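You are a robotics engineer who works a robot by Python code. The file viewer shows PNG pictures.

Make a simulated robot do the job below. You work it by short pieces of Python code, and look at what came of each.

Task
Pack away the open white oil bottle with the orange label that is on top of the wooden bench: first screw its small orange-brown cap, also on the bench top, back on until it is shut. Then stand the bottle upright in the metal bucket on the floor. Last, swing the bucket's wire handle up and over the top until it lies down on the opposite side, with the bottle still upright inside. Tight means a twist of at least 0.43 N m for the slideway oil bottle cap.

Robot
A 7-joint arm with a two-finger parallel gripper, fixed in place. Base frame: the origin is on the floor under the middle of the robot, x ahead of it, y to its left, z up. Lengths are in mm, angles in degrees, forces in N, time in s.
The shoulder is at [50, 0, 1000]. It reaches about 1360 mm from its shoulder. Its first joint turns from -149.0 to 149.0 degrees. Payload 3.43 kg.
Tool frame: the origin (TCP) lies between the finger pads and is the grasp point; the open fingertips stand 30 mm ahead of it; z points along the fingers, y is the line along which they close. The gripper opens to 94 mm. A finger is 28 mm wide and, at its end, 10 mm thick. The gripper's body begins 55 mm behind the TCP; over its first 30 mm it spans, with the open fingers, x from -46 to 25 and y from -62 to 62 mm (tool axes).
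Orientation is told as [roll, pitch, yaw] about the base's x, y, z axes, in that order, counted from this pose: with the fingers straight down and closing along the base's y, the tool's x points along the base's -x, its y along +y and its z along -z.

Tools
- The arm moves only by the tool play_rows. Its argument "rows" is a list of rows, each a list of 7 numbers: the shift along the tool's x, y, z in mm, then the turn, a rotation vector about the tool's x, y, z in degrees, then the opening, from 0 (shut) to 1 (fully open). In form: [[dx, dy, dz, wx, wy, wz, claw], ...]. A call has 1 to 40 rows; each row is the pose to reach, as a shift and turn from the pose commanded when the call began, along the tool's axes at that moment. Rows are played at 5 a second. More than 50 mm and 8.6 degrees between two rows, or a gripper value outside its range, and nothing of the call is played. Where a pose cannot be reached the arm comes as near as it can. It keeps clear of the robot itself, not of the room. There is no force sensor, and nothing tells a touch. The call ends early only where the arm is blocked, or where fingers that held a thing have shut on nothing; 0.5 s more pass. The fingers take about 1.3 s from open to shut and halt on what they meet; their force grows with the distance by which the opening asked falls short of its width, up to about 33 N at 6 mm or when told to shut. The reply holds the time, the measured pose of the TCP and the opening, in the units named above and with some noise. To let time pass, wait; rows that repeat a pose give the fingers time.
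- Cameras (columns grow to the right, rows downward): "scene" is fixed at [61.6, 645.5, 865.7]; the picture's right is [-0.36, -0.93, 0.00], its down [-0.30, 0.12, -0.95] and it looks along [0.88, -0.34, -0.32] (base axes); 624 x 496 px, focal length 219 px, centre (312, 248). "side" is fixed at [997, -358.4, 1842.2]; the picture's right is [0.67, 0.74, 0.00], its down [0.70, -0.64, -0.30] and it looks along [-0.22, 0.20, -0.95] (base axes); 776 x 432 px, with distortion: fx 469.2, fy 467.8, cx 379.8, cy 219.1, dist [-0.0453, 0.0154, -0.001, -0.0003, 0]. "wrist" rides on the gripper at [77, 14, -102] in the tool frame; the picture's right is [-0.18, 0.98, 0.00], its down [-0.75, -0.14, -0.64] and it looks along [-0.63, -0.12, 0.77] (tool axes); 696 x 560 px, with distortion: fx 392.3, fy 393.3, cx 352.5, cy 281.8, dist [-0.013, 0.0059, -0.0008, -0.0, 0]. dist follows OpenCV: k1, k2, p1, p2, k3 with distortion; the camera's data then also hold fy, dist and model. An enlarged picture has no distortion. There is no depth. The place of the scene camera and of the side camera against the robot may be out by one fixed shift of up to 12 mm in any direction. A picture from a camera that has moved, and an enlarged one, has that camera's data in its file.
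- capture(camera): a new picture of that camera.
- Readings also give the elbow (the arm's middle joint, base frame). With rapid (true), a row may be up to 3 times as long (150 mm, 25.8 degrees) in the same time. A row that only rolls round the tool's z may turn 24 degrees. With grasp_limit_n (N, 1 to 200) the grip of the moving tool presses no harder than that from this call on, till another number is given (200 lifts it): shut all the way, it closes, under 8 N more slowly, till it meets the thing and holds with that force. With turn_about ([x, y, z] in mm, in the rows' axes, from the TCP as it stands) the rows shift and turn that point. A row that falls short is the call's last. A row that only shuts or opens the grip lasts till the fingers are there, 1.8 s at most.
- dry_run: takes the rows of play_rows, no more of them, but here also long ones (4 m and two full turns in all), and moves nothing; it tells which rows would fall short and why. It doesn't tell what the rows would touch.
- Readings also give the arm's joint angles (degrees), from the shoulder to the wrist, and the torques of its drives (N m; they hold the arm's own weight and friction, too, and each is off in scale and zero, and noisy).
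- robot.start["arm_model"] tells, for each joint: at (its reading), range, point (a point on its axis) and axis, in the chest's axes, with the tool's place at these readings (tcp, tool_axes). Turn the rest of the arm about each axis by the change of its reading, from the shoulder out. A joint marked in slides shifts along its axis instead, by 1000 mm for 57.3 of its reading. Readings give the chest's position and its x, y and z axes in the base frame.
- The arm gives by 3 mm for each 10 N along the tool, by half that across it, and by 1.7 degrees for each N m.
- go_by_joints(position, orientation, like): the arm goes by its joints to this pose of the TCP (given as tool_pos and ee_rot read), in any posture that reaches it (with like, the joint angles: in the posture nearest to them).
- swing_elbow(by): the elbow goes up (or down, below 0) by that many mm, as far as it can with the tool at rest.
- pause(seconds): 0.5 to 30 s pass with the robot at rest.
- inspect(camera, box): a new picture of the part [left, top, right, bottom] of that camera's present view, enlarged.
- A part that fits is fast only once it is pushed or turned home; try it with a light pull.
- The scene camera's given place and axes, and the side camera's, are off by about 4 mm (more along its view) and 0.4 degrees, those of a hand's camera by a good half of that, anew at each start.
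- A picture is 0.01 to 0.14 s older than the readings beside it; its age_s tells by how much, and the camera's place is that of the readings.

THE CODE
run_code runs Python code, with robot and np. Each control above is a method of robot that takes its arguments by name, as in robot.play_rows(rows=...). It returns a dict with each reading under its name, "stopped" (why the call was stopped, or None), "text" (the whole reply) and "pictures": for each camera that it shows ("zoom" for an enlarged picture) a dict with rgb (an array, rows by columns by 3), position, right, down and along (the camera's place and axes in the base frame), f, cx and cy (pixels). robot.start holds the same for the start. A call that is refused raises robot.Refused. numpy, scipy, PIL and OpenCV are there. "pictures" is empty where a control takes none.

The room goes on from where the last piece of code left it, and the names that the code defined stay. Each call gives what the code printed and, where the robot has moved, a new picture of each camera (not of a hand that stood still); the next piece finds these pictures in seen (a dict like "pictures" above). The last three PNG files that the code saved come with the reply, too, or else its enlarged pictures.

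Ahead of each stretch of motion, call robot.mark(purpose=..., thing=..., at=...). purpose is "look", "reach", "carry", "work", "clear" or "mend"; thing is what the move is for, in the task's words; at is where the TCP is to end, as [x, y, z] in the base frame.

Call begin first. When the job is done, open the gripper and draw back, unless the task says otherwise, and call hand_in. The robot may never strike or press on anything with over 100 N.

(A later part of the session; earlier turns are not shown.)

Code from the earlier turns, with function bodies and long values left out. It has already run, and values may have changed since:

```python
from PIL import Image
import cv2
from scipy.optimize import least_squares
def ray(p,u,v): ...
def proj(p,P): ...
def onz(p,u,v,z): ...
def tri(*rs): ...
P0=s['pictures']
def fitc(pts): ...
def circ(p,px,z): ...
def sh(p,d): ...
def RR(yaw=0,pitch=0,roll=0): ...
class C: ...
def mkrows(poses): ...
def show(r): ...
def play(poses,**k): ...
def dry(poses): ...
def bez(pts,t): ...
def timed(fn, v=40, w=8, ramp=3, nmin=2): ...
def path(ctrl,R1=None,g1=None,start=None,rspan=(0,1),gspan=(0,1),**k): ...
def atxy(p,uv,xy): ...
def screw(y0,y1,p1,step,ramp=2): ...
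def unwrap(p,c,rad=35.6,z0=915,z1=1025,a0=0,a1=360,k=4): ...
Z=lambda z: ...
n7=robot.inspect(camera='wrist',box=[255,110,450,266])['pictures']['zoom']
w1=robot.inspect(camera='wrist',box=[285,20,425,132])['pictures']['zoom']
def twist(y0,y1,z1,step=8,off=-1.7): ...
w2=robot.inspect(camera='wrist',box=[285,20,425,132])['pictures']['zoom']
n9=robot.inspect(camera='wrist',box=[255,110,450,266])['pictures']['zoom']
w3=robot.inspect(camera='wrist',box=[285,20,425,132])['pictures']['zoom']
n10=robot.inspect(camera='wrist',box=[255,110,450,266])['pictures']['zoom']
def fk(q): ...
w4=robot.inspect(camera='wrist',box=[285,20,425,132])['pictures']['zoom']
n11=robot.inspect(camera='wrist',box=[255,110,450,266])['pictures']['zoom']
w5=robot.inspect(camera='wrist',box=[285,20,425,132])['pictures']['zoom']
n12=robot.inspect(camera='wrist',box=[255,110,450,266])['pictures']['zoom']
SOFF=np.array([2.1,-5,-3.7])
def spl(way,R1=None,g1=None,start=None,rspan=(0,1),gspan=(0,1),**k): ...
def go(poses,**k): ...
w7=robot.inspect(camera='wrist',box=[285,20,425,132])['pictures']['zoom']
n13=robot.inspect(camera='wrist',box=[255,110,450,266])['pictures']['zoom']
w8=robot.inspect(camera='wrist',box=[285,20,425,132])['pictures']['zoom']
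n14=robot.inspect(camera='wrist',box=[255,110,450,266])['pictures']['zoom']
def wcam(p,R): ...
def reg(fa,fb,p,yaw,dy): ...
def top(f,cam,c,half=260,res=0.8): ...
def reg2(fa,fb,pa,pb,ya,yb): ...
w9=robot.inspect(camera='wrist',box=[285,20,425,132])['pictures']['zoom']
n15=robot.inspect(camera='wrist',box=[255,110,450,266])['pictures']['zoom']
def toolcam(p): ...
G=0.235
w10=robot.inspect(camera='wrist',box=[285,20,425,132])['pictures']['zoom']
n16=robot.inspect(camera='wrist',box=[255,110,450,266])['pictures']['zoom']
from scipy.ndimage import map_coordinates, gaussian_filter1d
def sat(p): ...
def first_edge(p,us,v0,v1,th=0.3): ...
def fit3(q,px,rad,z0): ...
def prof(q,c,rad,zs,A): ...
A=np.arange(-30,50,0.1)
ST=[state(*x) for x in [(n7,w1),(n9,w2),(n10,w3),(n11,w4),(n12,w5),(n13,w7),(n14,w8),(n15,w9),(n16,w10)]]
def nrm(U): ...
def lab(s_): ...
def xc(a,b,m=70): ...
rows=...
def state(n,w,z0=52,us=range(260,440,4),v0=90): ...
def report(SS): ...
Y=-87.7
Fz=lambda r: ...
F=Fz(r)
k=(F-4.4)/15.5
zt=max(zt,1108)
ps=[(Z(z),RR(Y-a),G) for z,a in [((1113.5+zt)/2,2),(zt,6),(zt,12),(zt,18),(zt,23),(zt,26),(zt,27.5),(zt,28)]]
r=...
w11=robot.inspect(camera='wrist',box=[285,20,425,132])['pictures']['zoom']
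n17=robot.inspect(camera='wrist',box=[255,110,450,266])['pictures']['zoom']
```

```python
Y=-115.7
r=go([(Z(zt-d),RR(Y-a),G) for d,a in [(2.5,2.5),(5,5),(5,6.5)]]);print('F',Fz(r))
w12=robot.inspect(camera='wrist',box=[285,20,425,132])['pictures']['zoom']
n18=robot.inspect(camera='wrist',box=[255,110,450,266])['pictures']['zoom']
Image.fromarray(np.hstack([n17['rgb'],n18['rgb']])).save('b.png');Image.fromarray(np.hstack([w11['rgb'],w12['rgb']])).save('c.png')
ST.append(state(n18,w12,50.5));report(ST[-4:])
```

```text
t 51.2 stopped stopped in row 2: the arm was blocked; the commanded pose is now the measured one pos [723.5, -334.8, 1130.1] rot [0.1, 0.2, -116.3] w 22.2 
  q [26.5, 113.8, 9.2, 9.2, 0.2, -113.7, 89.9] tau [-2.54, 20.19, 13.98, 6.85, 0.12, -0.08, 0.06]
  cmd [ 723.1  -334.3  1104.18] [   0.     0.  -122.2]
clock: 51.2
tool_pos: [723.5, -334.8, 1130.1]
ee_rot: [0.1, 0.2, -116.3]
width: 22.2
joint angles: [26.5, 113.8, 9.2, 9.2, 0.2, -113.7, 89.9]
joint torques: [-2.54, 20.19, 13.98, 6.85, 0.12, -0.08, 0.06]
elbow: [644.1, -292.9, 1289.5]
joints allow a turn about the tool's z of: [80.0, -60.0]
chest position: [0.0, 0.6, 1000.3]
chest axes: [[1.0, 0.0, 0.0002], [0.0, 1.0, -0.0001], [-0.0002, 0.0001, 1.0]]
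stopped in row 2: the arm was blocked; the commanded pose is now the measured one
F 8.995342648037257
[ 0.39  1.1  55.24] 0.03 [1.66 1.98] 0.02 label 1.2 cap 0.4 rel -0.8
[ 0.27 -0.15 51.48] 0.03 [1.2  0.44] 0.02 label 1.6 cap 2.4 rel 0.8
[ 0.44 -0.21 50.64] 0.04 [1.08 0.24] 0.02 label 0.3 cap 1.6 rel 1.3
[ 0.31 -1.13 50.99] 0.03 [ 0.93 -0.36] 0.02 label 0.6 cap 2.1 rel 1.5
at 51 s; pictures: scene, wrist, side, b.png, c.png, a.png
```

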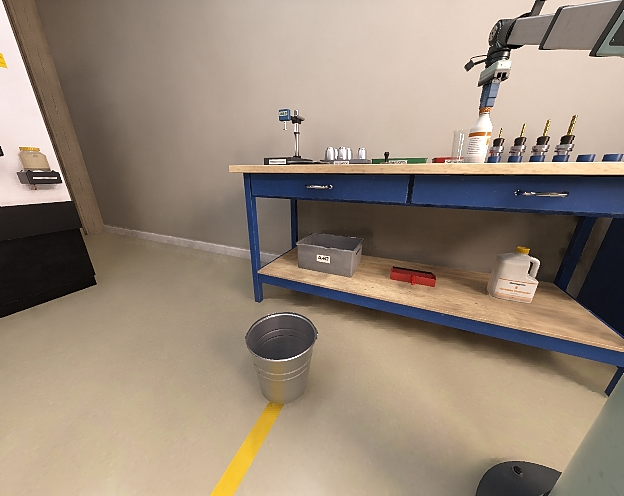

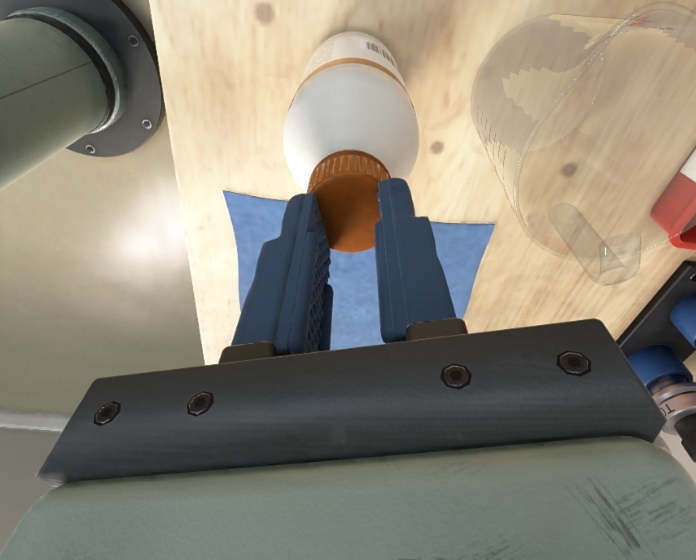

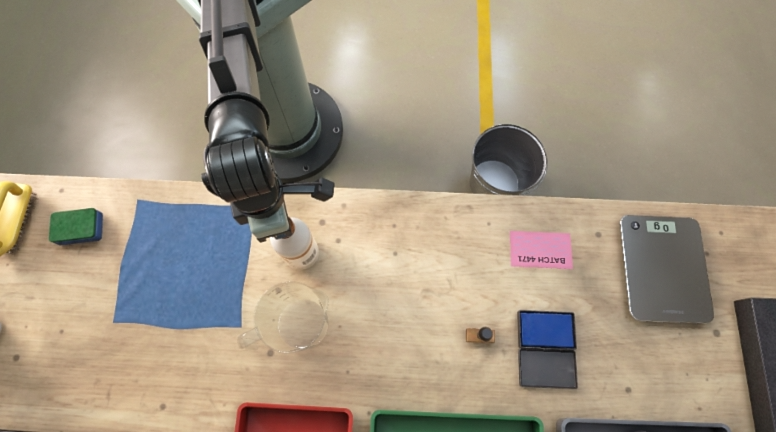

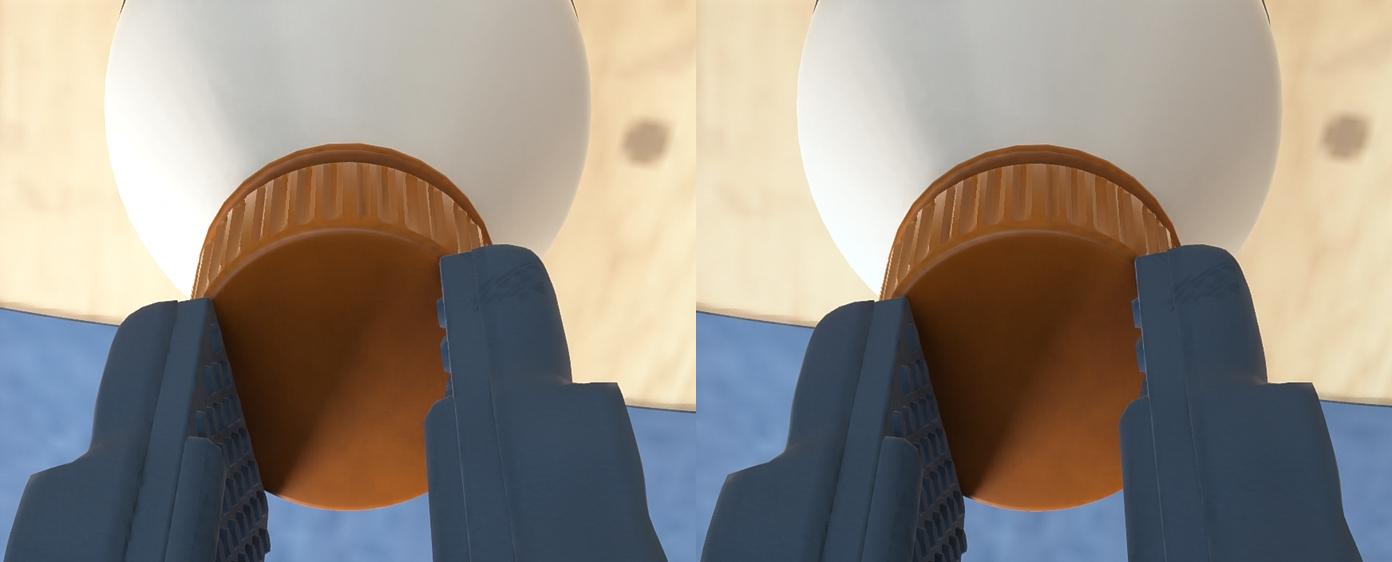

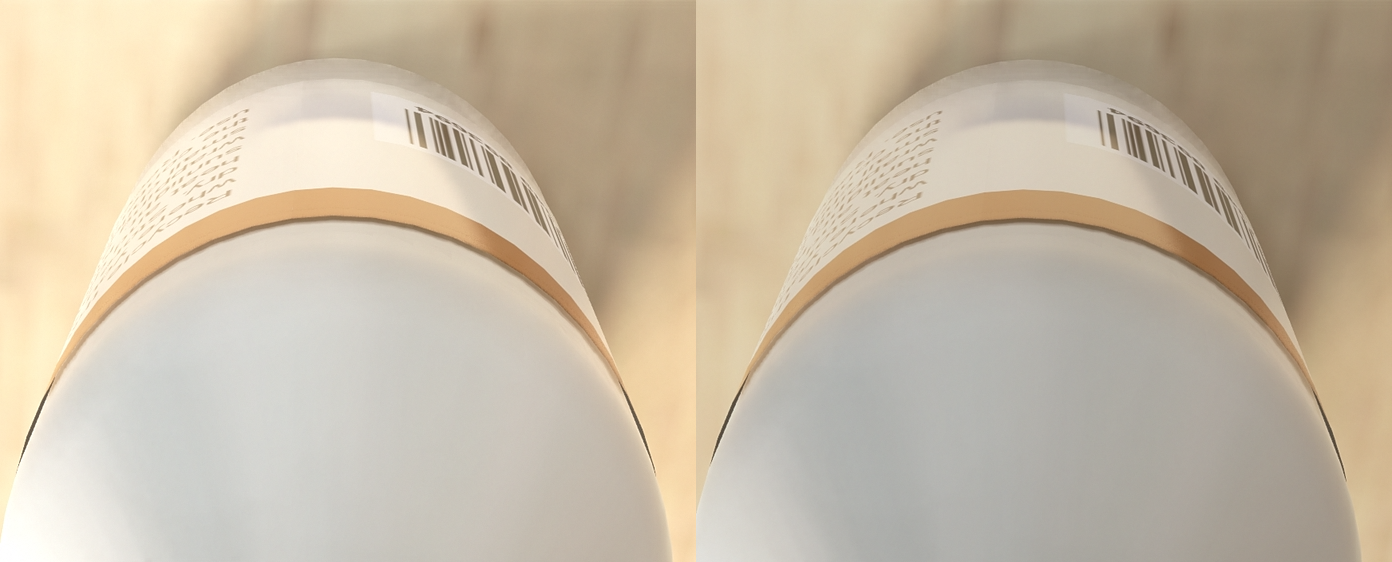

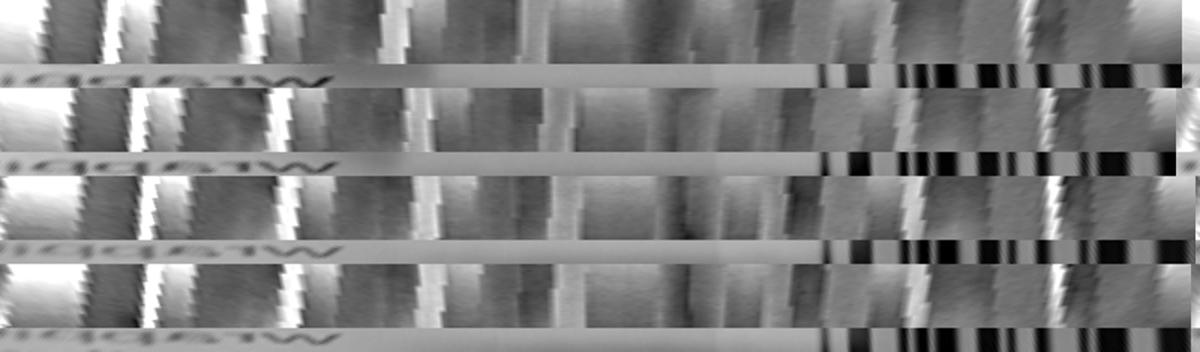

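```python
b1=robot.inspect(camera='scene',box=[238,305,326,375])['pictures']['zoom']
b2=robot.inspect(camera='side',box=[462,150,556,203])['pictures']['zoom']
b3=robot.inspect(camera='side',box=[462,117,556,170])['pictures']['zoom']
for p,n in ((b1,'a'),(b2,'b'),(b3,'c')):
    I=Image.fromarray(p['rgb']);I.resize((I.width*2,I.height*2),Image.LANCZOS).save(n+'.png')
```

```text
at 51 s; pictures: a.png, b.png, c.png
```

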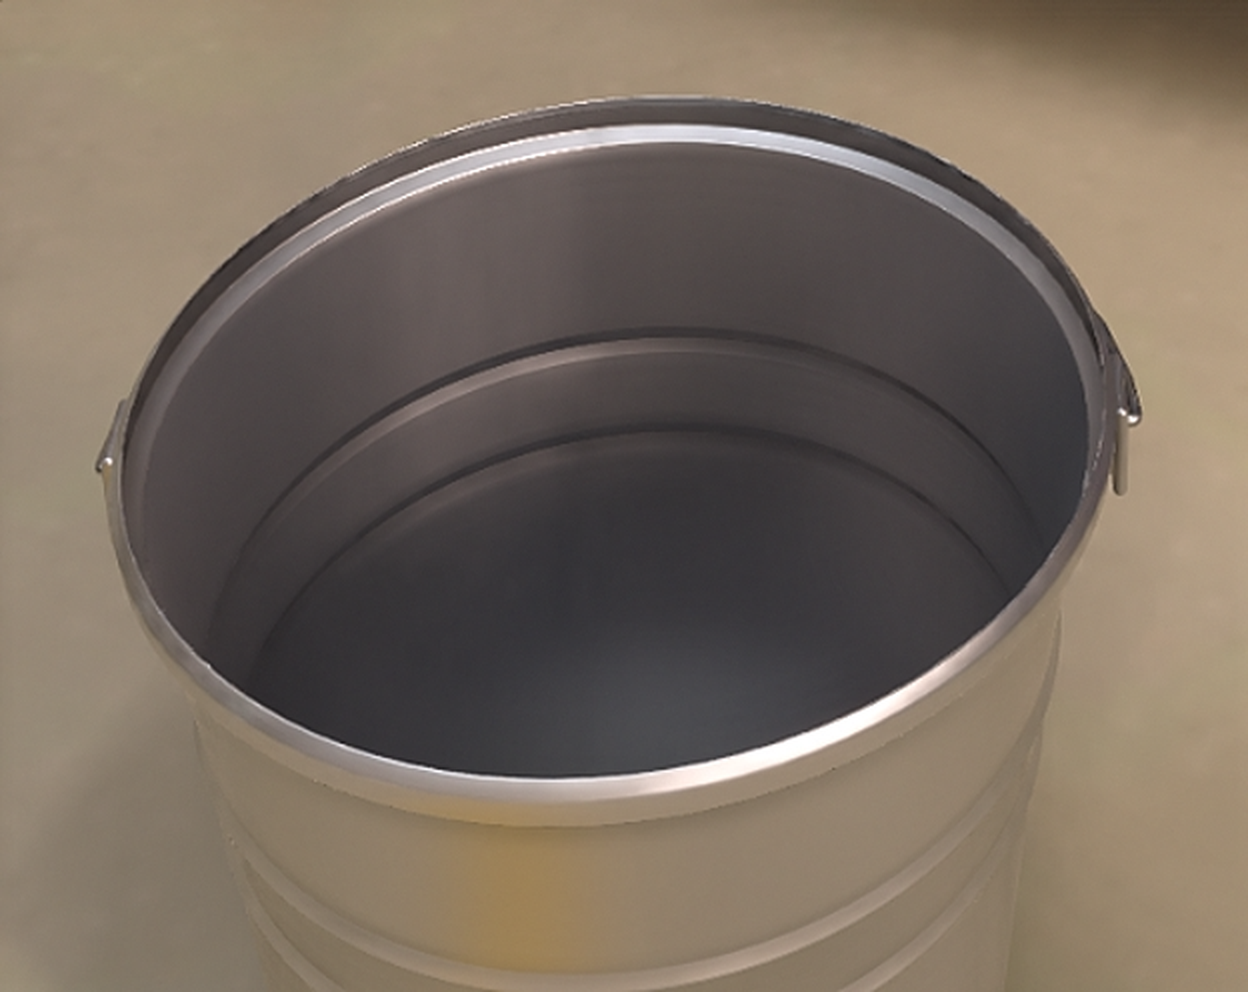

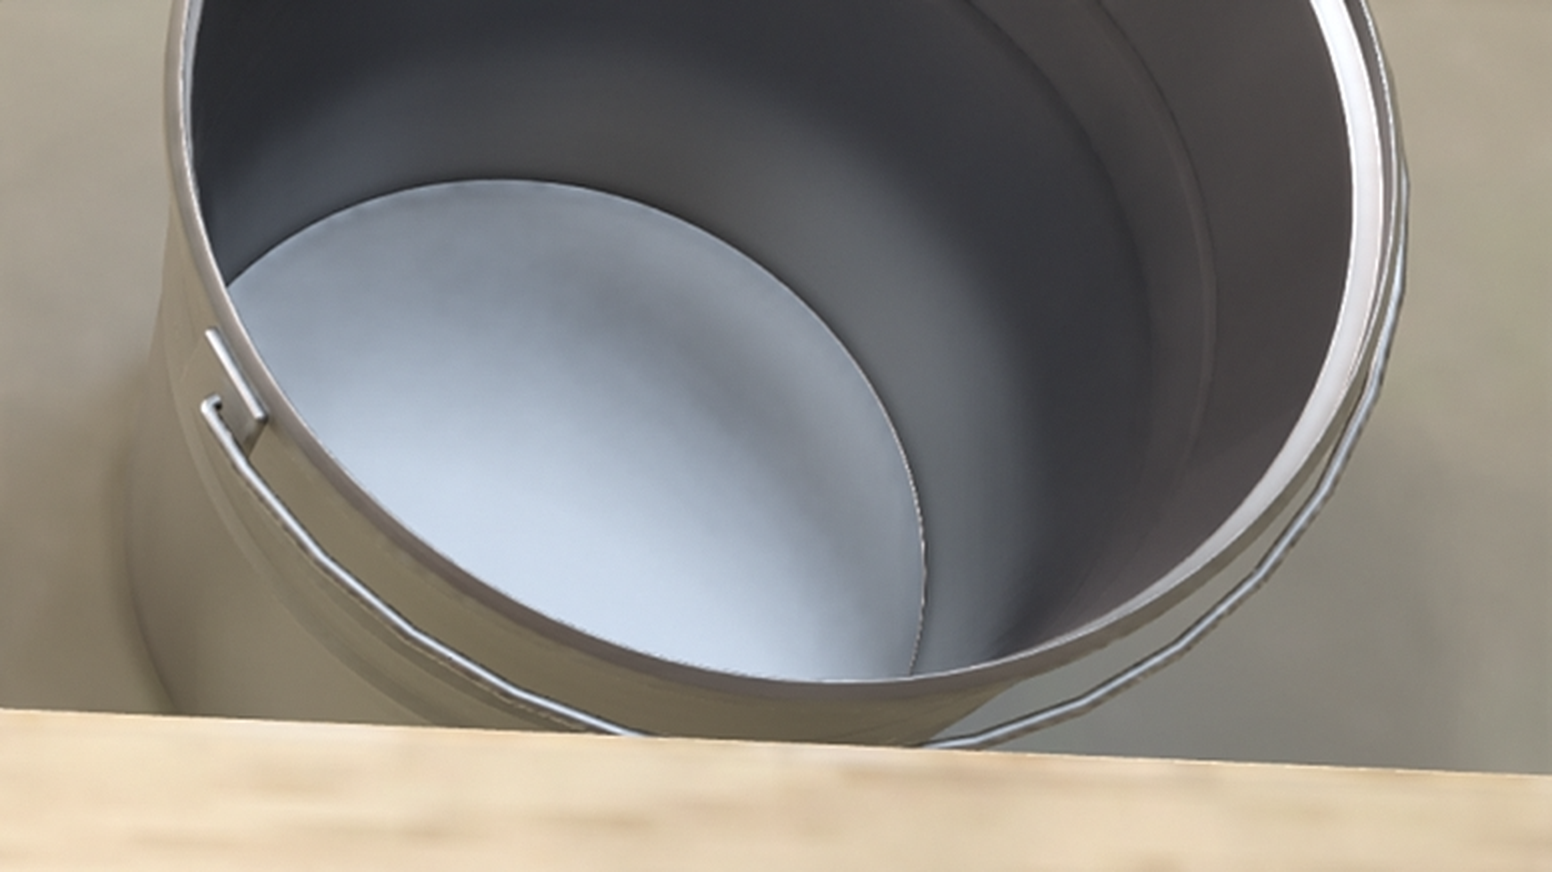

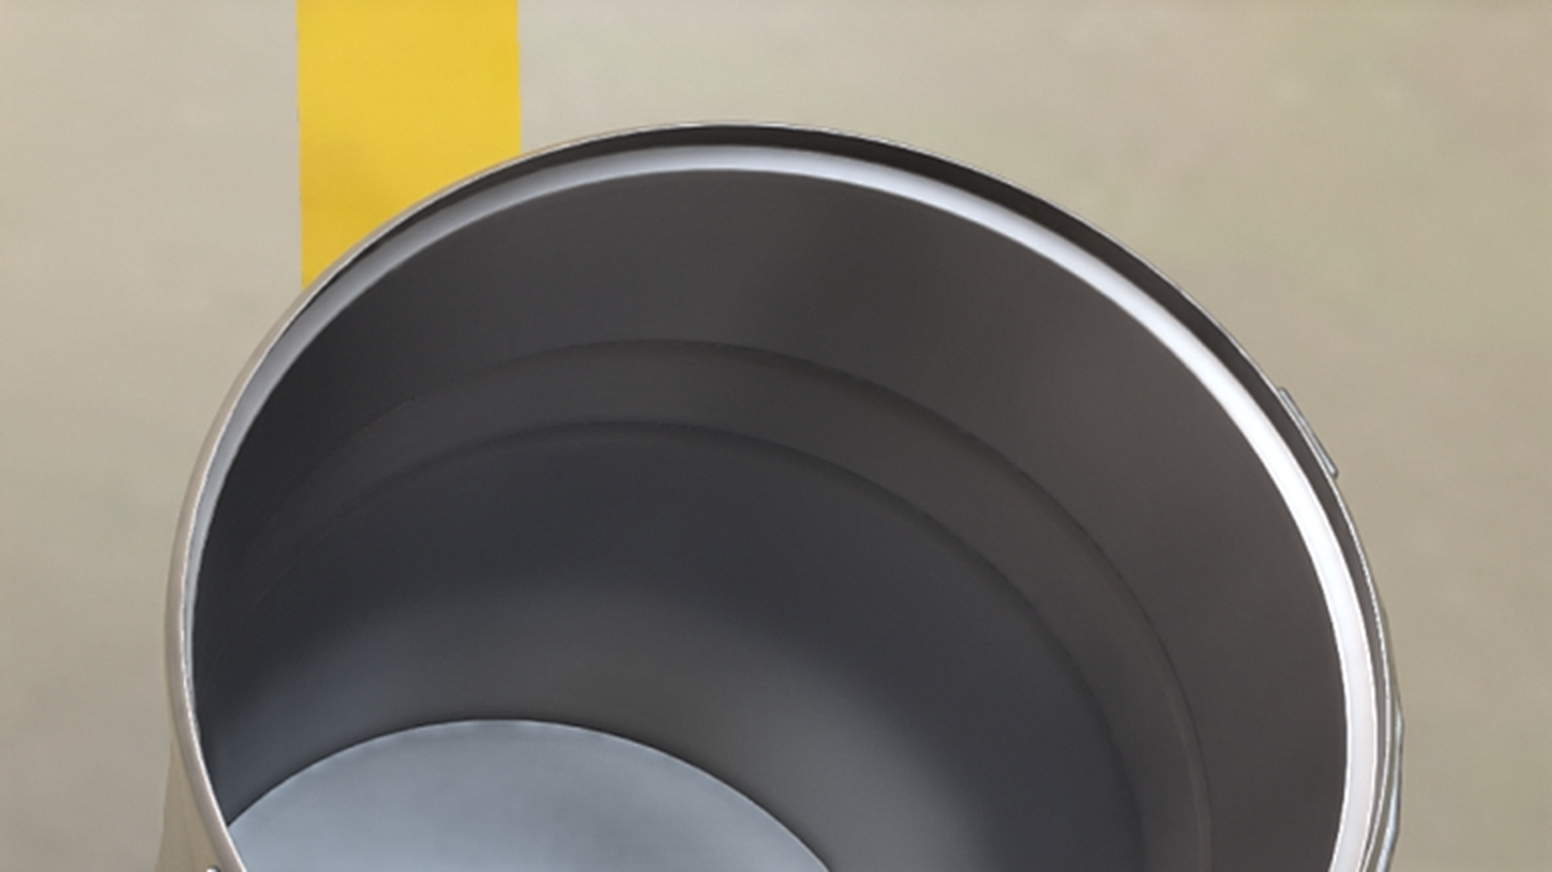

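```python
h=lambda L:[(a/2,b/2) for a,b in L]
COFF=np.array([-0.5,-2,-2.7])
B1,B2,B3=sh(b1,COFF),sh(b2,SOFF),sh(b3,SOFF)
r1=h([(680,98),(450,133),(300,207),(170,335),(124,480),(140,570),(210,667),(350,747),(550,778),(800,740),(1000,615),(1085,490),(1095,320),(1020,213),(860,124)])
r2=h([(187,100),(225,285),(350,480),(550,620),(820,682),(1000,660),(1200,570),(1330,425),(1395,220)])
r3=h([(740,123),(520,160),(305,298),(195,510),(1000,180),(1200,312),(1330,480)])
for z in (235,245,250,255):
    print(z,circ(B1,r1,z),fitc([onz(B2,*p,z) for p in r2]+[onz(B3,*p,z) for p in r3]))
fl=h([(230,286),(350,207),(500,179),(650,205),(800,295),(890,420),(925,560),(912,670)])
for z in (0,10,20): print('floor',z,circ(B2,fl,z))
E1=tri(ray(B1,1132/2,417/2),ray(B2,208/2,405/2));print(E1)
E2=onz(B1,101/2,465/2,E1[0][2]);print(E2)
E1=E1[0];M=(E1+E2)/2;ax=(E2-E1)/np.linalg.norm(E2-E1);e=np.array([ax[1],-ax[0],0]);print(M,np.linalg.norm(E2-E1)/2,np.degrees(np.arctan2(e[1],e[0])))
hp=h([(245,467),(318,558),(410,635),(515,693),(625,735),(970,743),(1085,706),(1182,648),(1262,577),(1328,488),(1375,392),(1400,290)])
for th in (0,-10,-20,-30):
    d=e*np.cos(np.radians(th))+np.array([0,0,np.sin(np.radians(th))]);n=np.cross(ax,d);out=[]
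    for p in hp:
        o,v_=ray(B2,*p);X=o+v_*((M-o)@n)/(v_@n)-M;out.append((round(X@ax),round(X@d),round(np.linalg.norm(X))))
    print(th,out)
```

```text
235 (array([805.61, 486.95]), np.float64(142.1148191264598), np.float64(0.6777570059227246)) (array([770.8 , 505.78]), np.float64(138.75850245936005), np.float64(0.7024418629146726))
245 (array([793.76, 489.44]), np.float64(139.85184429960643), np.float64(0.6669646969112336)) (array([772.22, 500.36]), np.float64(137.89315476706724), np.float64(0.6980611840065855))
250 (array([787.83, 490.69]), np.float64(138.7203568861778), np.float64(0.6615685424054776)) (array([772.93, 497.65]), np.float64(137.46048092091837), np.float64(0.6958708445525499))
255 (array([781.9 , 491.93]), np.float64(137.58886947275002), np.float64(0.6561723878997314)) (array([773.65, 494.94]), np.float64(137.02780707477214), np.float64(0.6936805050984759))
floor 0 (array([774.05, 496.11]), np.float64(102.16627525651482), np.float64(0.16225637342437668))
floor 10 (array([775.27, 491.44]), np.float64(101.61057074056332), np.float64(0.16137382583982512))
floor 20 (array([776.5 , 486.76]), np.float64(101.05486622461397), np.float64(0.16049127825527035))
(array([732.62, 354.65, 241.11]), [np.float64(1.1807765673505173), np.float64(1.1807765673504447)])
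[821.25 633.2  241.11]
[776.94 493.92 241.11] 146.15265425597644 -17.64996655870457
0 [(-147, 17, 148), (-142, 43, 149), (-133, 68, 149), (-118, 90, 148), (-101, 109, 148), (-32, 143, 146), (-4, 146, 146), (23, 143, 145), (48, 135, 144), (72, 123, 143), (94, 107, 143), (112, 88, 142)]
-10 [(-146, 16, 147), (-140, 42, 146), (-128, 66, 144), (-112, 88, 142), (-93, 106, 141), (-21, 140, 141), (8, 143, 143), (35, 140, 144), (59, 133, 145), (83, 120, 146), (104, 105, 147), (120, 86, 147)]
-20 [(-145, 16, 146), (-137, 42, 143), (-124, 66, 140), (-106, 88, 138), (-86, 107, 137), (-10, 141, 142), (19, 144, 146), (46, 141, 149), (71, 134, 151), (94, 121, 153), (113, 105, 154), (128, 86, 154)]
-30 [(-144, 16, 145), (-134, 43, 141), (-119, 68, 138), (-100, 91, 135), (-78, 111, 136), (1, 147, 147), (31, 150, 154), (58, 147, 158), (83, 139, 162), (105, 126, 164), (123, 109, 164), (136, 89, 163)]
at 51 s; pictures: none, as the robot has not moved
```

```python
C.p=np.array([723.5,-334.8,1127.3]);C.R=RR(-116.4,0.1,0.1);C.g=G
B=np.array([723.5,-334.8,0])+RR(-116.4)@[0.2,-0.6,0];R_=RR(-116.4)
robot.mark(purpose='reach',thing='white oil bottle',at=list(map(float,Z(1115))))
r=go([(Z(1133),R_,G),(Z(1133),R_,0.5),(Z(1128),R_,0.5),(Z(1120),R_,0.5),(Z(1115),R_,0.5),(Z(1115),R_,0.0)])
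print(fk(r['joint angles'])[0])
w13=robot.inspect(camera='wrist',box=[285,20,425,132])['pictures']['zoom']
n19=robot.inspect(camera='wrist',box=[255,110,450,266])['pictures']['zoom']
ST.append(state(n19,w13,36,v0=150));report(ST[-3:])
Image.fromarray(n19['rgb']).save('b.png')
```

```text
t 54.0 stopped None pos [724.4, -334.5, 1117.8] rot [0.1, 0.2, -116.4] w 34.0 
  q [26.5, 112.9, 9.1, 9.1, 0.2, -112.8, 90.0] tau [-2.51, 27.83, 16.08, 9.64, 0.2, -0.05, -0.1]
  cmd [ 723.05 -334.35 1115.  ] [   0.     0.  -116.4]
[ 724.86 -335.72 1118.24]
[ 0.44 -0.21 50.64] 0.04 [1.08 0.24] 0.02 label 0.3 cap 1.6 rel 1.3
[ 0.31 -1.13 50.99] 0.03 [ 0.93 -0.36] 0.02 label 0.6 cap 2.1 rel 1.5
[ 0.92 -0.36 36.56] 0.04 [1.3  0.29] 0.02 label 0.3 cap 2.1 rel 1.8
at 54 s; pictures: scene, wrist, side, a.png, b.png
```

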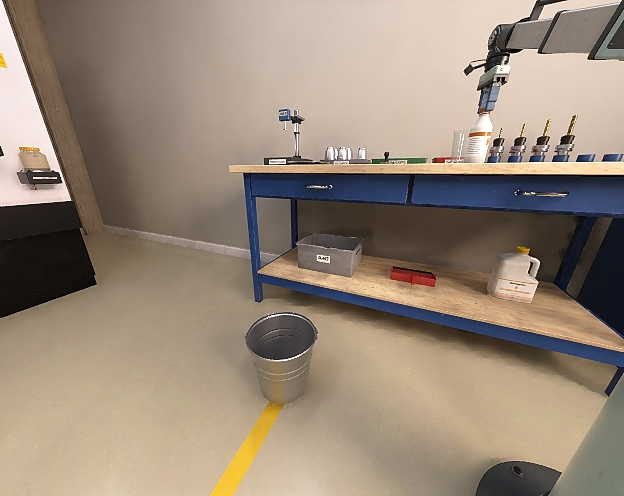

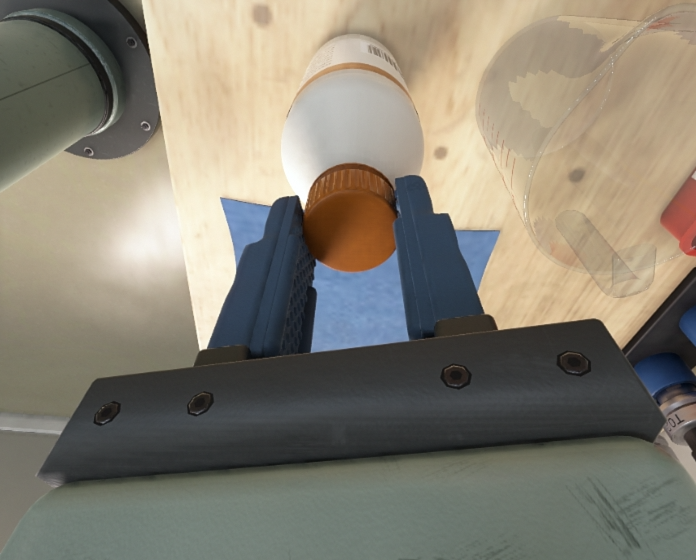

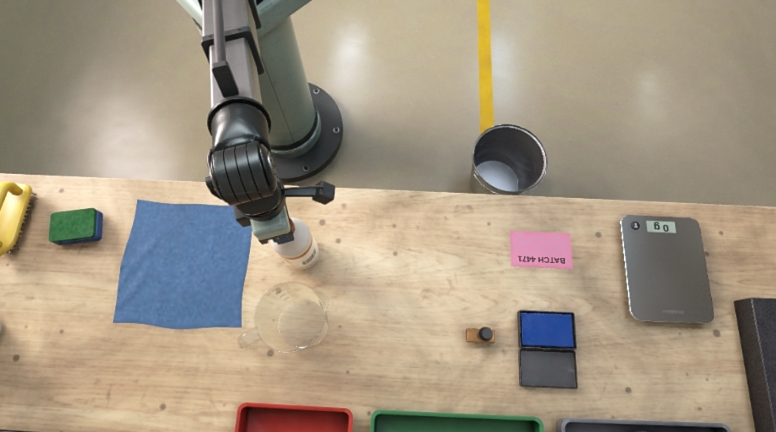

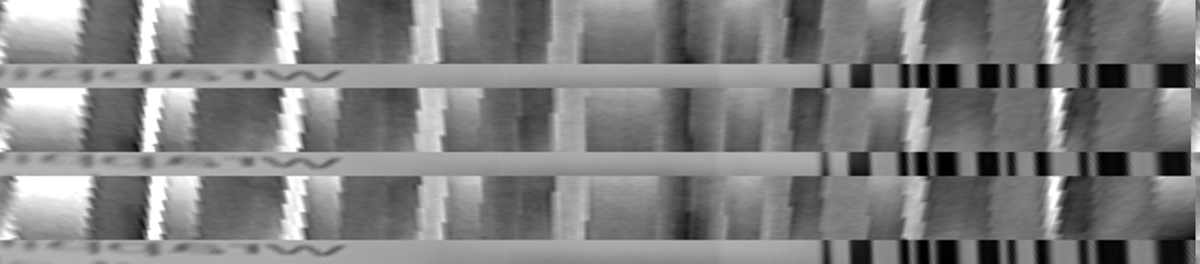

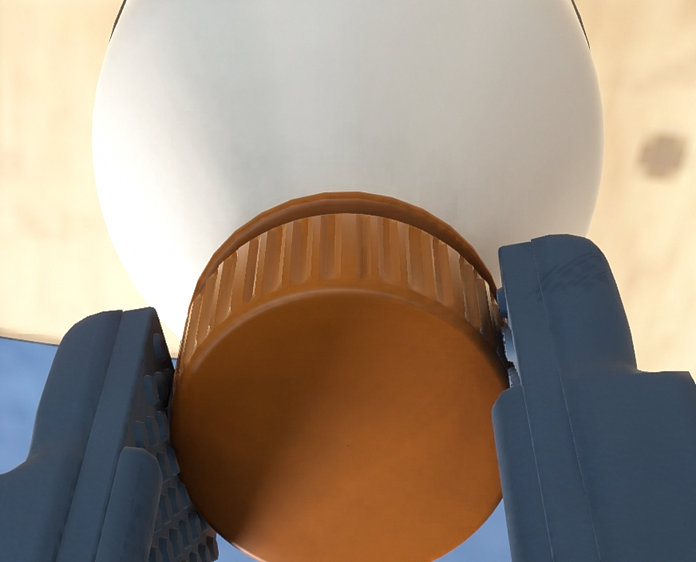

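```python
C.p=C.p+[1.0,-0.2,2.3]
robot.mark(purpose='carry',thing='white oil bottle',at=[776,494,221])
ps=spl([[727,-329,1134],[760,-260,1146],[800,-80,1150],[806,50,1138],[802,230,1030],[784,430,770],[776,494,590],[776,494,510]],RR(40),0.0,rspan=(0.1,0.97),v=48,w=8.3,ramp=4)
print(len(ps))
r=go(ps)
print(fk(r['joint angles'])[0])
P3=robot.capture(camera='wrist')['pictures']['wrist']
v1=robot.inspect(camera='wrist',box=[130,0,330,160])['pictures']['zoom']
v2=robot.inspect(camera='wrist',box=[130,100,330,260])['pictures']['zoom']
v3=robot.inspect(camera='scene',box=[205,220,355,410])['pictures']['zoom']
```

```text
30
t 60.4 stopped None pos [776.8, 495.0, 511.5] rot [0.2, -0.1, 40.0] w 34.0 
  q [-34.2, 71.9, 12.2, 12.2, 0.2, -71.8, -5.9] tau [-2.53, 35.39, -11.35, -11.91, 0.16, -0.12, -0.06]
  cmd [776. 494. 510.] [ 0.  0. 40.]
[777.92 495.55 512.29]
at 60 s; pictures: scene, wrist, side, 148_zoom.png, 149_zoom.png, 150_zoom.png
```

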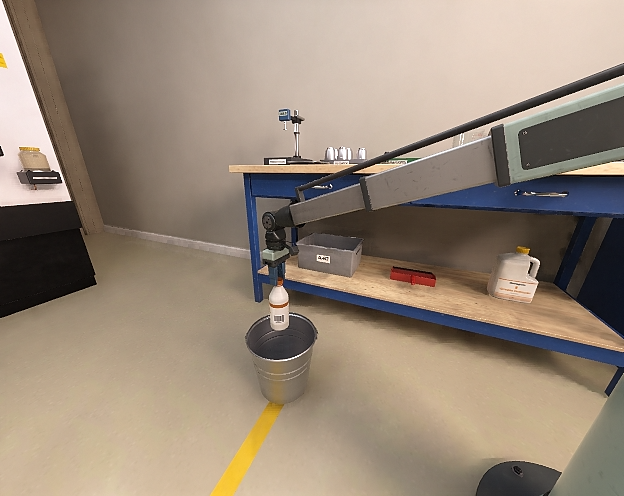

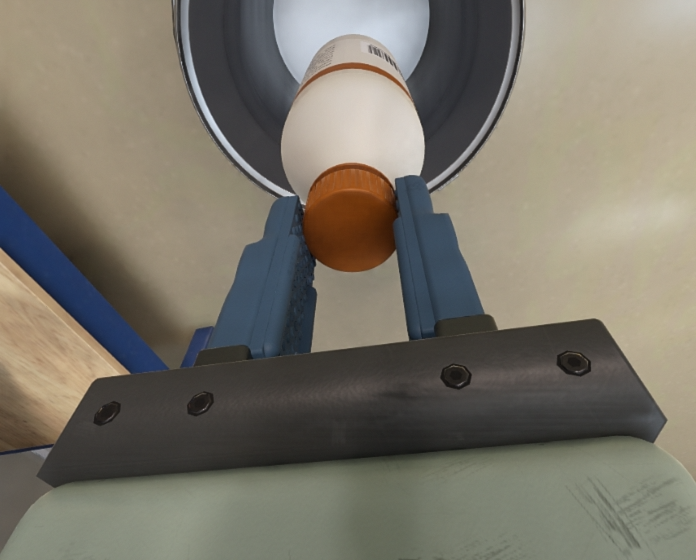

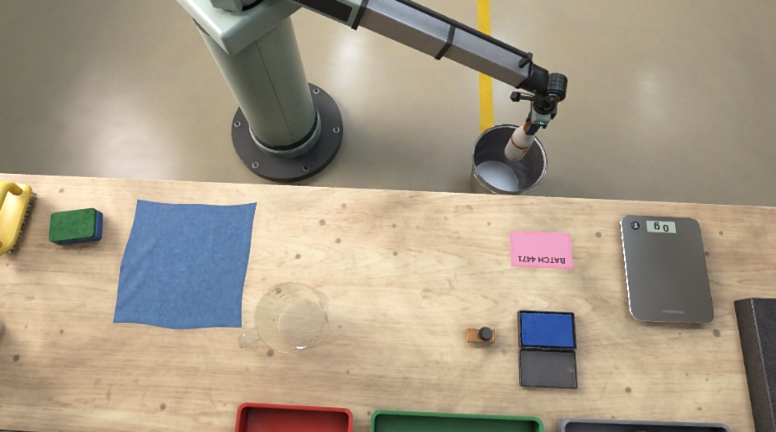

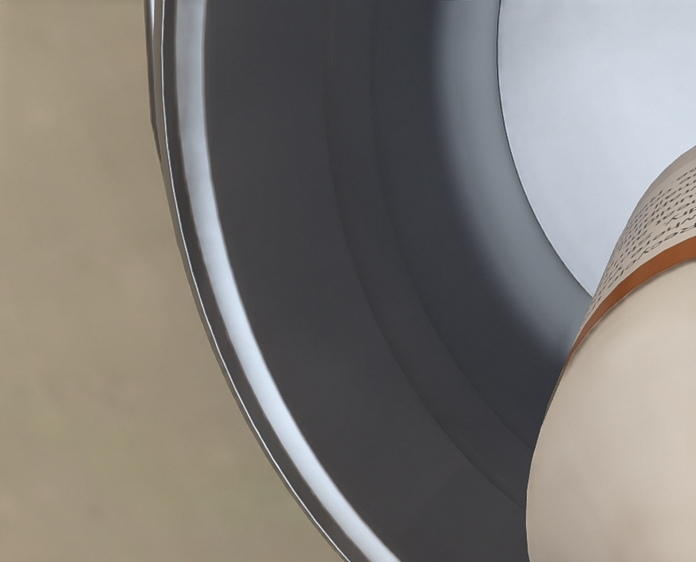

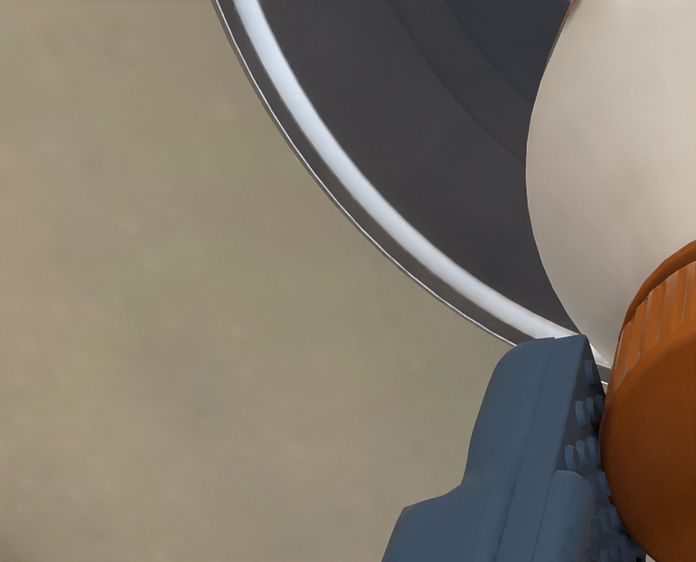

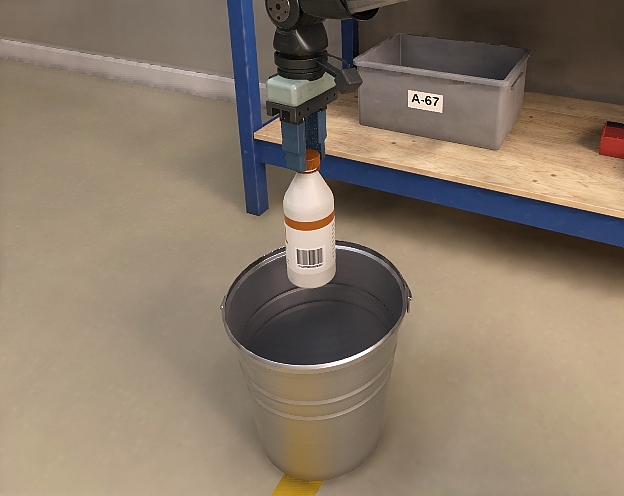

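```python
v4=robot.inspect(camera='wrist',box=[370,0,570,160])['pictures']['zoom']
def ridge(p,rows,side):
    G_=p['rgb'].astype(float);out=[]
    for v_ in rows:
        d=(G_[v_,:,0]-G_[v_,:,2]);d=gaussian_filter1d(d,1)
        idx=np.where(d<8)[0]
        i=idx[0] if side<0 else idx[-1]
        out.append((i,v_))
    return out
rl=[(162,20),(166,120),(178,210),(200,295),(235,385),(280,465),(340,550)]
rl2=[(290,150),(350,218),(420,282),(500,337)]
rr=ridge(v4,[20,100,200,300,400,500],1);print(rr)
for z in (250,255,260,265):
    print(z,fitc([onz(v1,*p,z) for p in rl]+[onz(v2,*p,z) for p in rl2]+[onz(v4,*p,z) for p in rr]))
ff=[(498,10),(498,70),(510,150),(540,225),(585,290)]
for z in (0,10): print(z,fitc([onz(v1,*p,z) for p in ff]+[onz(P3,*p,z) for p in [(429,5),(427,35),(415,68)]]))
print(P3['position'],C.p+C.R@[77,14,-102])
```

```text
[(np.int64(533), 20), (np.int64(533), 100), (np.int64(521), 200), (np.int64(496), 300), (np.int64(455), 400), (np.int64(396), 500)]
250 (array([775.15, 492.18]), np.float64(139.57899297629027), np.float64(0.5210478035482897))
255 (array([774.24, 491.68]), np.float64(137.65958988255701), np.float64(0.5138826797371241))
260 (array([773.34, 491.19]), np.float64(135.74018678882356), np.float64(0.5067175559259508))
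265 (array([772.44, 490.69]), np.float64(133.82078369508918), np.float64(0.49955243211479355))
0 (array([772.68, 491.64]), np.float64(102.71902528811069), np.float64(0.22120670797812447))
10 (array([771.65, 491.06]), np.float64(101.04498641444691), np.float64(0.21760164428876136))
[709.5 456.1 613.6] [708.02 455.23 612.  ]
at 60 s; pictures: 152_zoom.png
```

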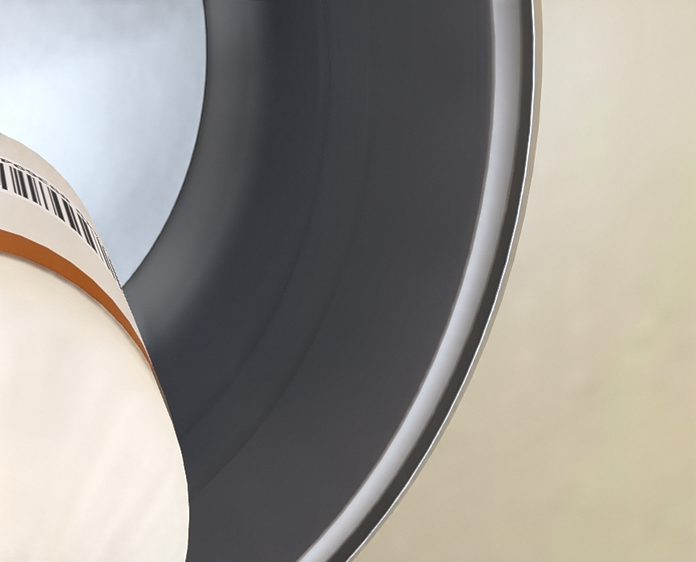

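```python
C.p=C.p+[0.8,0.6,1.0]
B=np.array([774.,492,0])
robot.mark(purpose='carry',thing='white oil bottle',at=[774,492,221])
ps=spl([Z(420),Z(228)],None,0.0,v=42,ramp=3)+[(Z(z),C.R,0.0) for z in (222.5,219.5,218.5)]
r=go(ps);print(fk(r['joint angles'])[0])
q=r['joint angles'];el=np.radians(q[1]-90);sn=np.sin(el)
print('free slides',14.3+36*(sn-.3385),8.3+27*(sn-.3385),'with bottle',14.3+36*(sn-.3385)+4.7*sn,8.3+27*(sn-.3385)+4.7*sn)
sn=np.sin(np.radians(-18.1));print('check',14.3+36*(sn-.3385)+4.7*sn,8.3+27*(sn-.3385)+4.7*sn)
dat=[(109.9,14.1,0,32.71),(101.3,12,0,32.24),(98.4,11.7,0,31.77),(109.7,16,0,35.04),(107.7,15.6,0,35.03),(112.9,9,0,27.08),(114,9.2,0,26.92),(116.1,9.6,1,29.87),(71.9,12.2,1,35.39)]
def ft(a,s_,b): c=np.cos(np.radians(a-90));return [c,c*s_,1,b*c*(0.5+s_*2/57.3)]
co=np.linalg.lstsq([ft(*d[:3]) for d in dat],[d[3] for d in dat],rcond=None)[0];print(co,'tau2 free',np.dot(ft(q[1],q[2],0),co),'with bottle',np.dot(ft(q[1],q[2],1),co))
```

```text
t 63.1 stopped None pos [773.9, 493.0, 222.9] rot [0.1, 0.0, 40.0] w 34.0 
  q [-34.3, 56.6, 15.7, 15.7, 0.2, -56.6, -5.8] tau [-1.46, 29.6, -18.0, -15.82, 0.14, -0.24, -0.13]
  cmd [774.  492.  218.5] [ 0.  0. 40.]
[772.58 493.67 222.97]
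free slides -17.703306643059836 -15.702479982294879 with bottle -20.290566121459314 -18.289739460694356
check -10.530530685970785 -10.6879428192942
[21.41  1.13 -2.19  4.46] tau2 free 30.479444621421294 with bottle 34.38586485483496
at 63 s; pictures: scene, wrist, side
```

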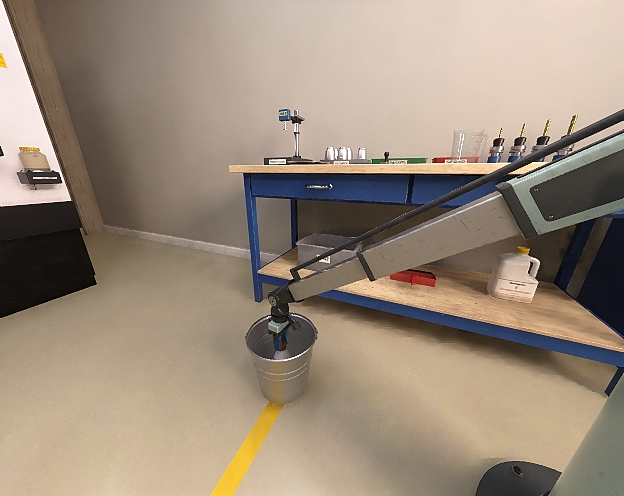

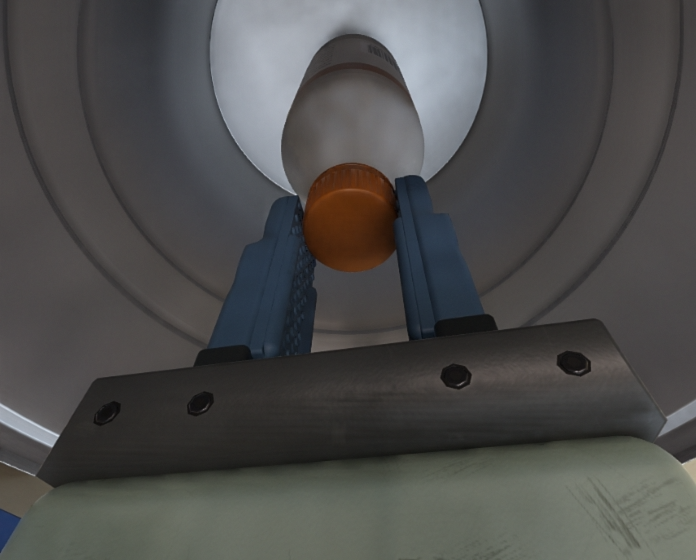

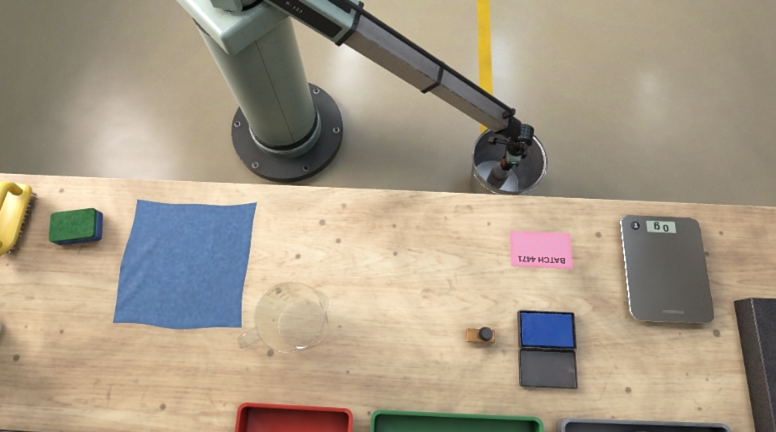

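```python
SC=sh(P0['scene'],COFF)
leg=onz(SC,259,302,0);print('leg',leg,(leg[0]-leg[1]-843)/2**.5)
def onplane(p,uv,k):
    o,d=ray(p,*uv);t=(k-(o[0]-o[1]))/(d[0]-d[1]);return o+t*d
k_=leg[0]-leg[1];print('shelf',onplane(SC,(300,280),k_),onplane(SC,(450,316),k_))
zs=onplane(SC,(300,280),k_)[2]
for uv in [(298,267),(351,277),(391,279),(435,287)]:
    X=onz(SC,*uv,zs);print(uv,X,(X[0]-X[1]-843)/2**.5)
c0=np.array([774.,492,0]);EZ=np.array([0,0,1.])
def U_(a): return np.array([np.cos(np.radians(a)),np.sin(np.radians(a)),0])
def HR(a,phi):
    u_=U_(a);s_,c_=np.sin(np.radians(phi)),np.cos(np.radians(phi))
    d=-s_*u_-c_*EZ;n=-c_*u_+s_*EZ;return np.stack([np.cross(n,d),n,d],1)
def fpts(g):
    w=g*47;P=[]
    for s_ in(-1,1):
        for x in(-14,0,14):
            for z in np.arange(30,-56,-5.):
                for t in (0,10 if z>8 else 16):P.append((x,s_*(w+t),z))
    for x in(-46,0,25):
        for y in(-62,0,62):P.append((x,y,-55))
    P+=[(95,14,-85),(77,35,-85),(77,-5,-85)]
    return np.array(P)
def clear(pose,ring=(138.3,255.5)):
    X=pose[0]+fpts(pose[2])@pose[1].T-c0;rr_=np.hypot(X[:,0],X[:,1]);return np.min(np.hypot(rr_-ring[0],X[:,2]-ring[1]))
AL,PH=-53,55;Rg=HR(AL,PH);GO=0.53
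wire=c0+145*U_(AL)+229*EZ
tip=wire-6*Rg[:,1]-25*Rg[:,2];pre=tip+GO*47*Rg[:,1]-30*Rg[:,2];print(pre,np.hypot(*(pre-c0)[:2]))
st=(Z(221),C.R,GO)
ps1=[(Z(221),C.R,0.0),st]
ps2=spl([Z(262),c0+25*U_(AL)+310*EZ,c0+100*U_(AL)+338*EZ,c0+172*U_(AL)+318*EZ,pre],Rg,GO,start=st,rspan=(0.2,0.95),v=36,ramp=2)
print(len(ps2),[round(clear(p)) for p in ps2],[round(clear(p,(145,229))) for p in ps2])
dry(ps1+ps2+[(pre+40*Rg[:,2],Rg,GO)]);
for t in (0,40): print('L',np.linalg.norm(pre+(t-200)*Rg[:,2]-[50,0,1000]))
```

```text
leg [1449.22  503.94    0.  ] 72.32703436440845
shelf [1216.8   271.51  240.8 ] [ 648.99 -296.29  214.34]
(298, 267) [1409.16  222.38  240.8 ] 243.08929485584264
(351, 277) [1138.55  -41.9   240.8 ] 238.61216748444772
(391, 279) [1024.21 -258.69  240.8 ] 311.0602317965314
(435, 287) [ 850.38 -426.4   240.8 ] 306.72812987702144
[881.85 348.88 276.04] 179.20703202449624
12 [69, 81, 92, 84, 72, 56, 43, 34, 38, 32, 31, 24] [89, 104, 105, 100, 91, 80, 70, 59, 55, 43, 31, 26]
every row is in reach
L 1133.336495919809
L 1135.2197248342693
at 63 s; pictures: scene, wrist, side
```

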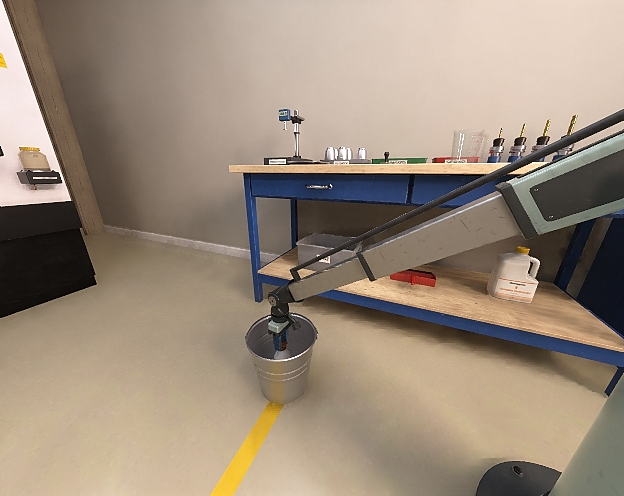

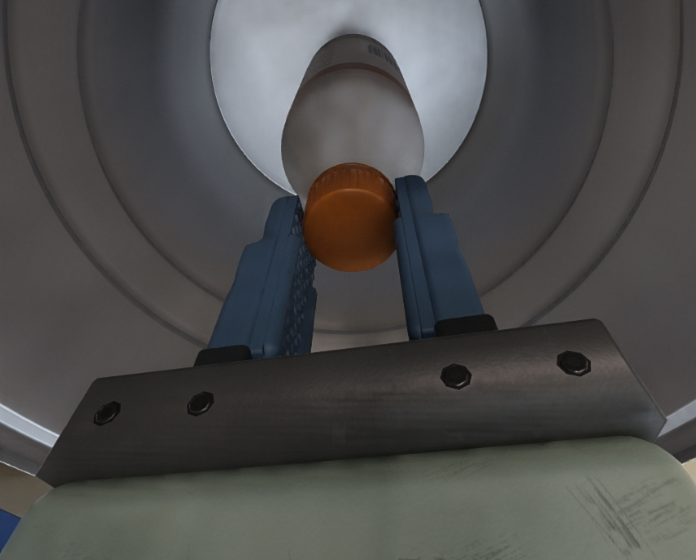

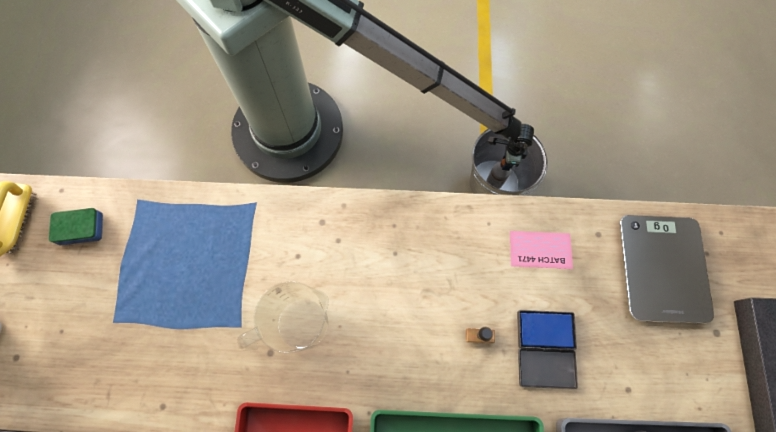

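```python
AL,PH=-50,55;Rg=HR(AL,PH)
wire=c0+145*U_(AL)+229*EZ
tip=wire-6*Rg[:,1]-22*Rg[:,2];pre=tip+GO*47*Rg[:,1]-30*Rg[:,2]
ps2=spl([Z(262),c0+25*U_(AL)+310*EZ,c0+100*U_(AL)+338*EZ,c0+170*U_(AL)+317*EZ,pre],Rg,GO,start=st,rspan=(0.2,0.95),v=36,ramp=2)
print([round(clear(p)) for p in ps2],[round(clear(p,(145,229))) for p in ps2]);dry(ps1+ps2+[(pre+40*Rg[:,2],Rg,GO)])
robot.mark(purpose='clear',thing='white oil bottle',at=[774,492,221])
r=go(ps1)
robot.mark(purpose='reach',thing="bucket's wire handle",at=list(map(float,pre+35*Rg[:,2])))
r=go(ps2);print(fk(r['joint angles'])[0])
P4=robot.capture(camera='wrist')['pictures']['wrist']
h1=robot.inspect(camera='wrist',box=[200,60,480,285])['pictures']['zoom']
h2=robot.inspect(camera='scene',box=[290,295,350,343])['pictures']['zoom']
h3=robot.inspect(camera='side',box=[455,135,565,205])['pictures']['zoom']
```

```text
[69, 81, 92, 85, 72, 56, 43, 33, 36, 30, 29, 22] [89, 104, 105, 100, 92, 81, 70, 59, 53, 41, 28, 23]
every row is in reach
t 64.0 stopped None pos [774.0, 492.8, 222.9] rot [0.2, 0.0, 40.0] w 50.1 
  q [-34.3, 56.6, 15.7, 15.7, 0.2, -56.6, -5.9] tau [-2.41, 30.89, -19.24, -17.1, 0.16, -0.11, -0.05]
  cmd [774. 492. 221.] [ 0.  0. 40.]
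t 66.8 stopped None pos [886.7, 358.5, 276.2] rot [55.3, 0.0, 39.8] w 50.1 
  q [-13.9, 57.8, 18.5, 18.5, 47.6, -90.1, -40.4] tau [-2.84, 34.09, -18.62, -16.98, 0.74, -0.62, -0.04]
  cmd [887.61 356.6  274.32] [55.  0. 40.]
[885.78 359.01 275.42]
at 67 s; pictures: scene, wrist, side, 164_zoom.png, 165_zoom.png, 166_zoom.png
```

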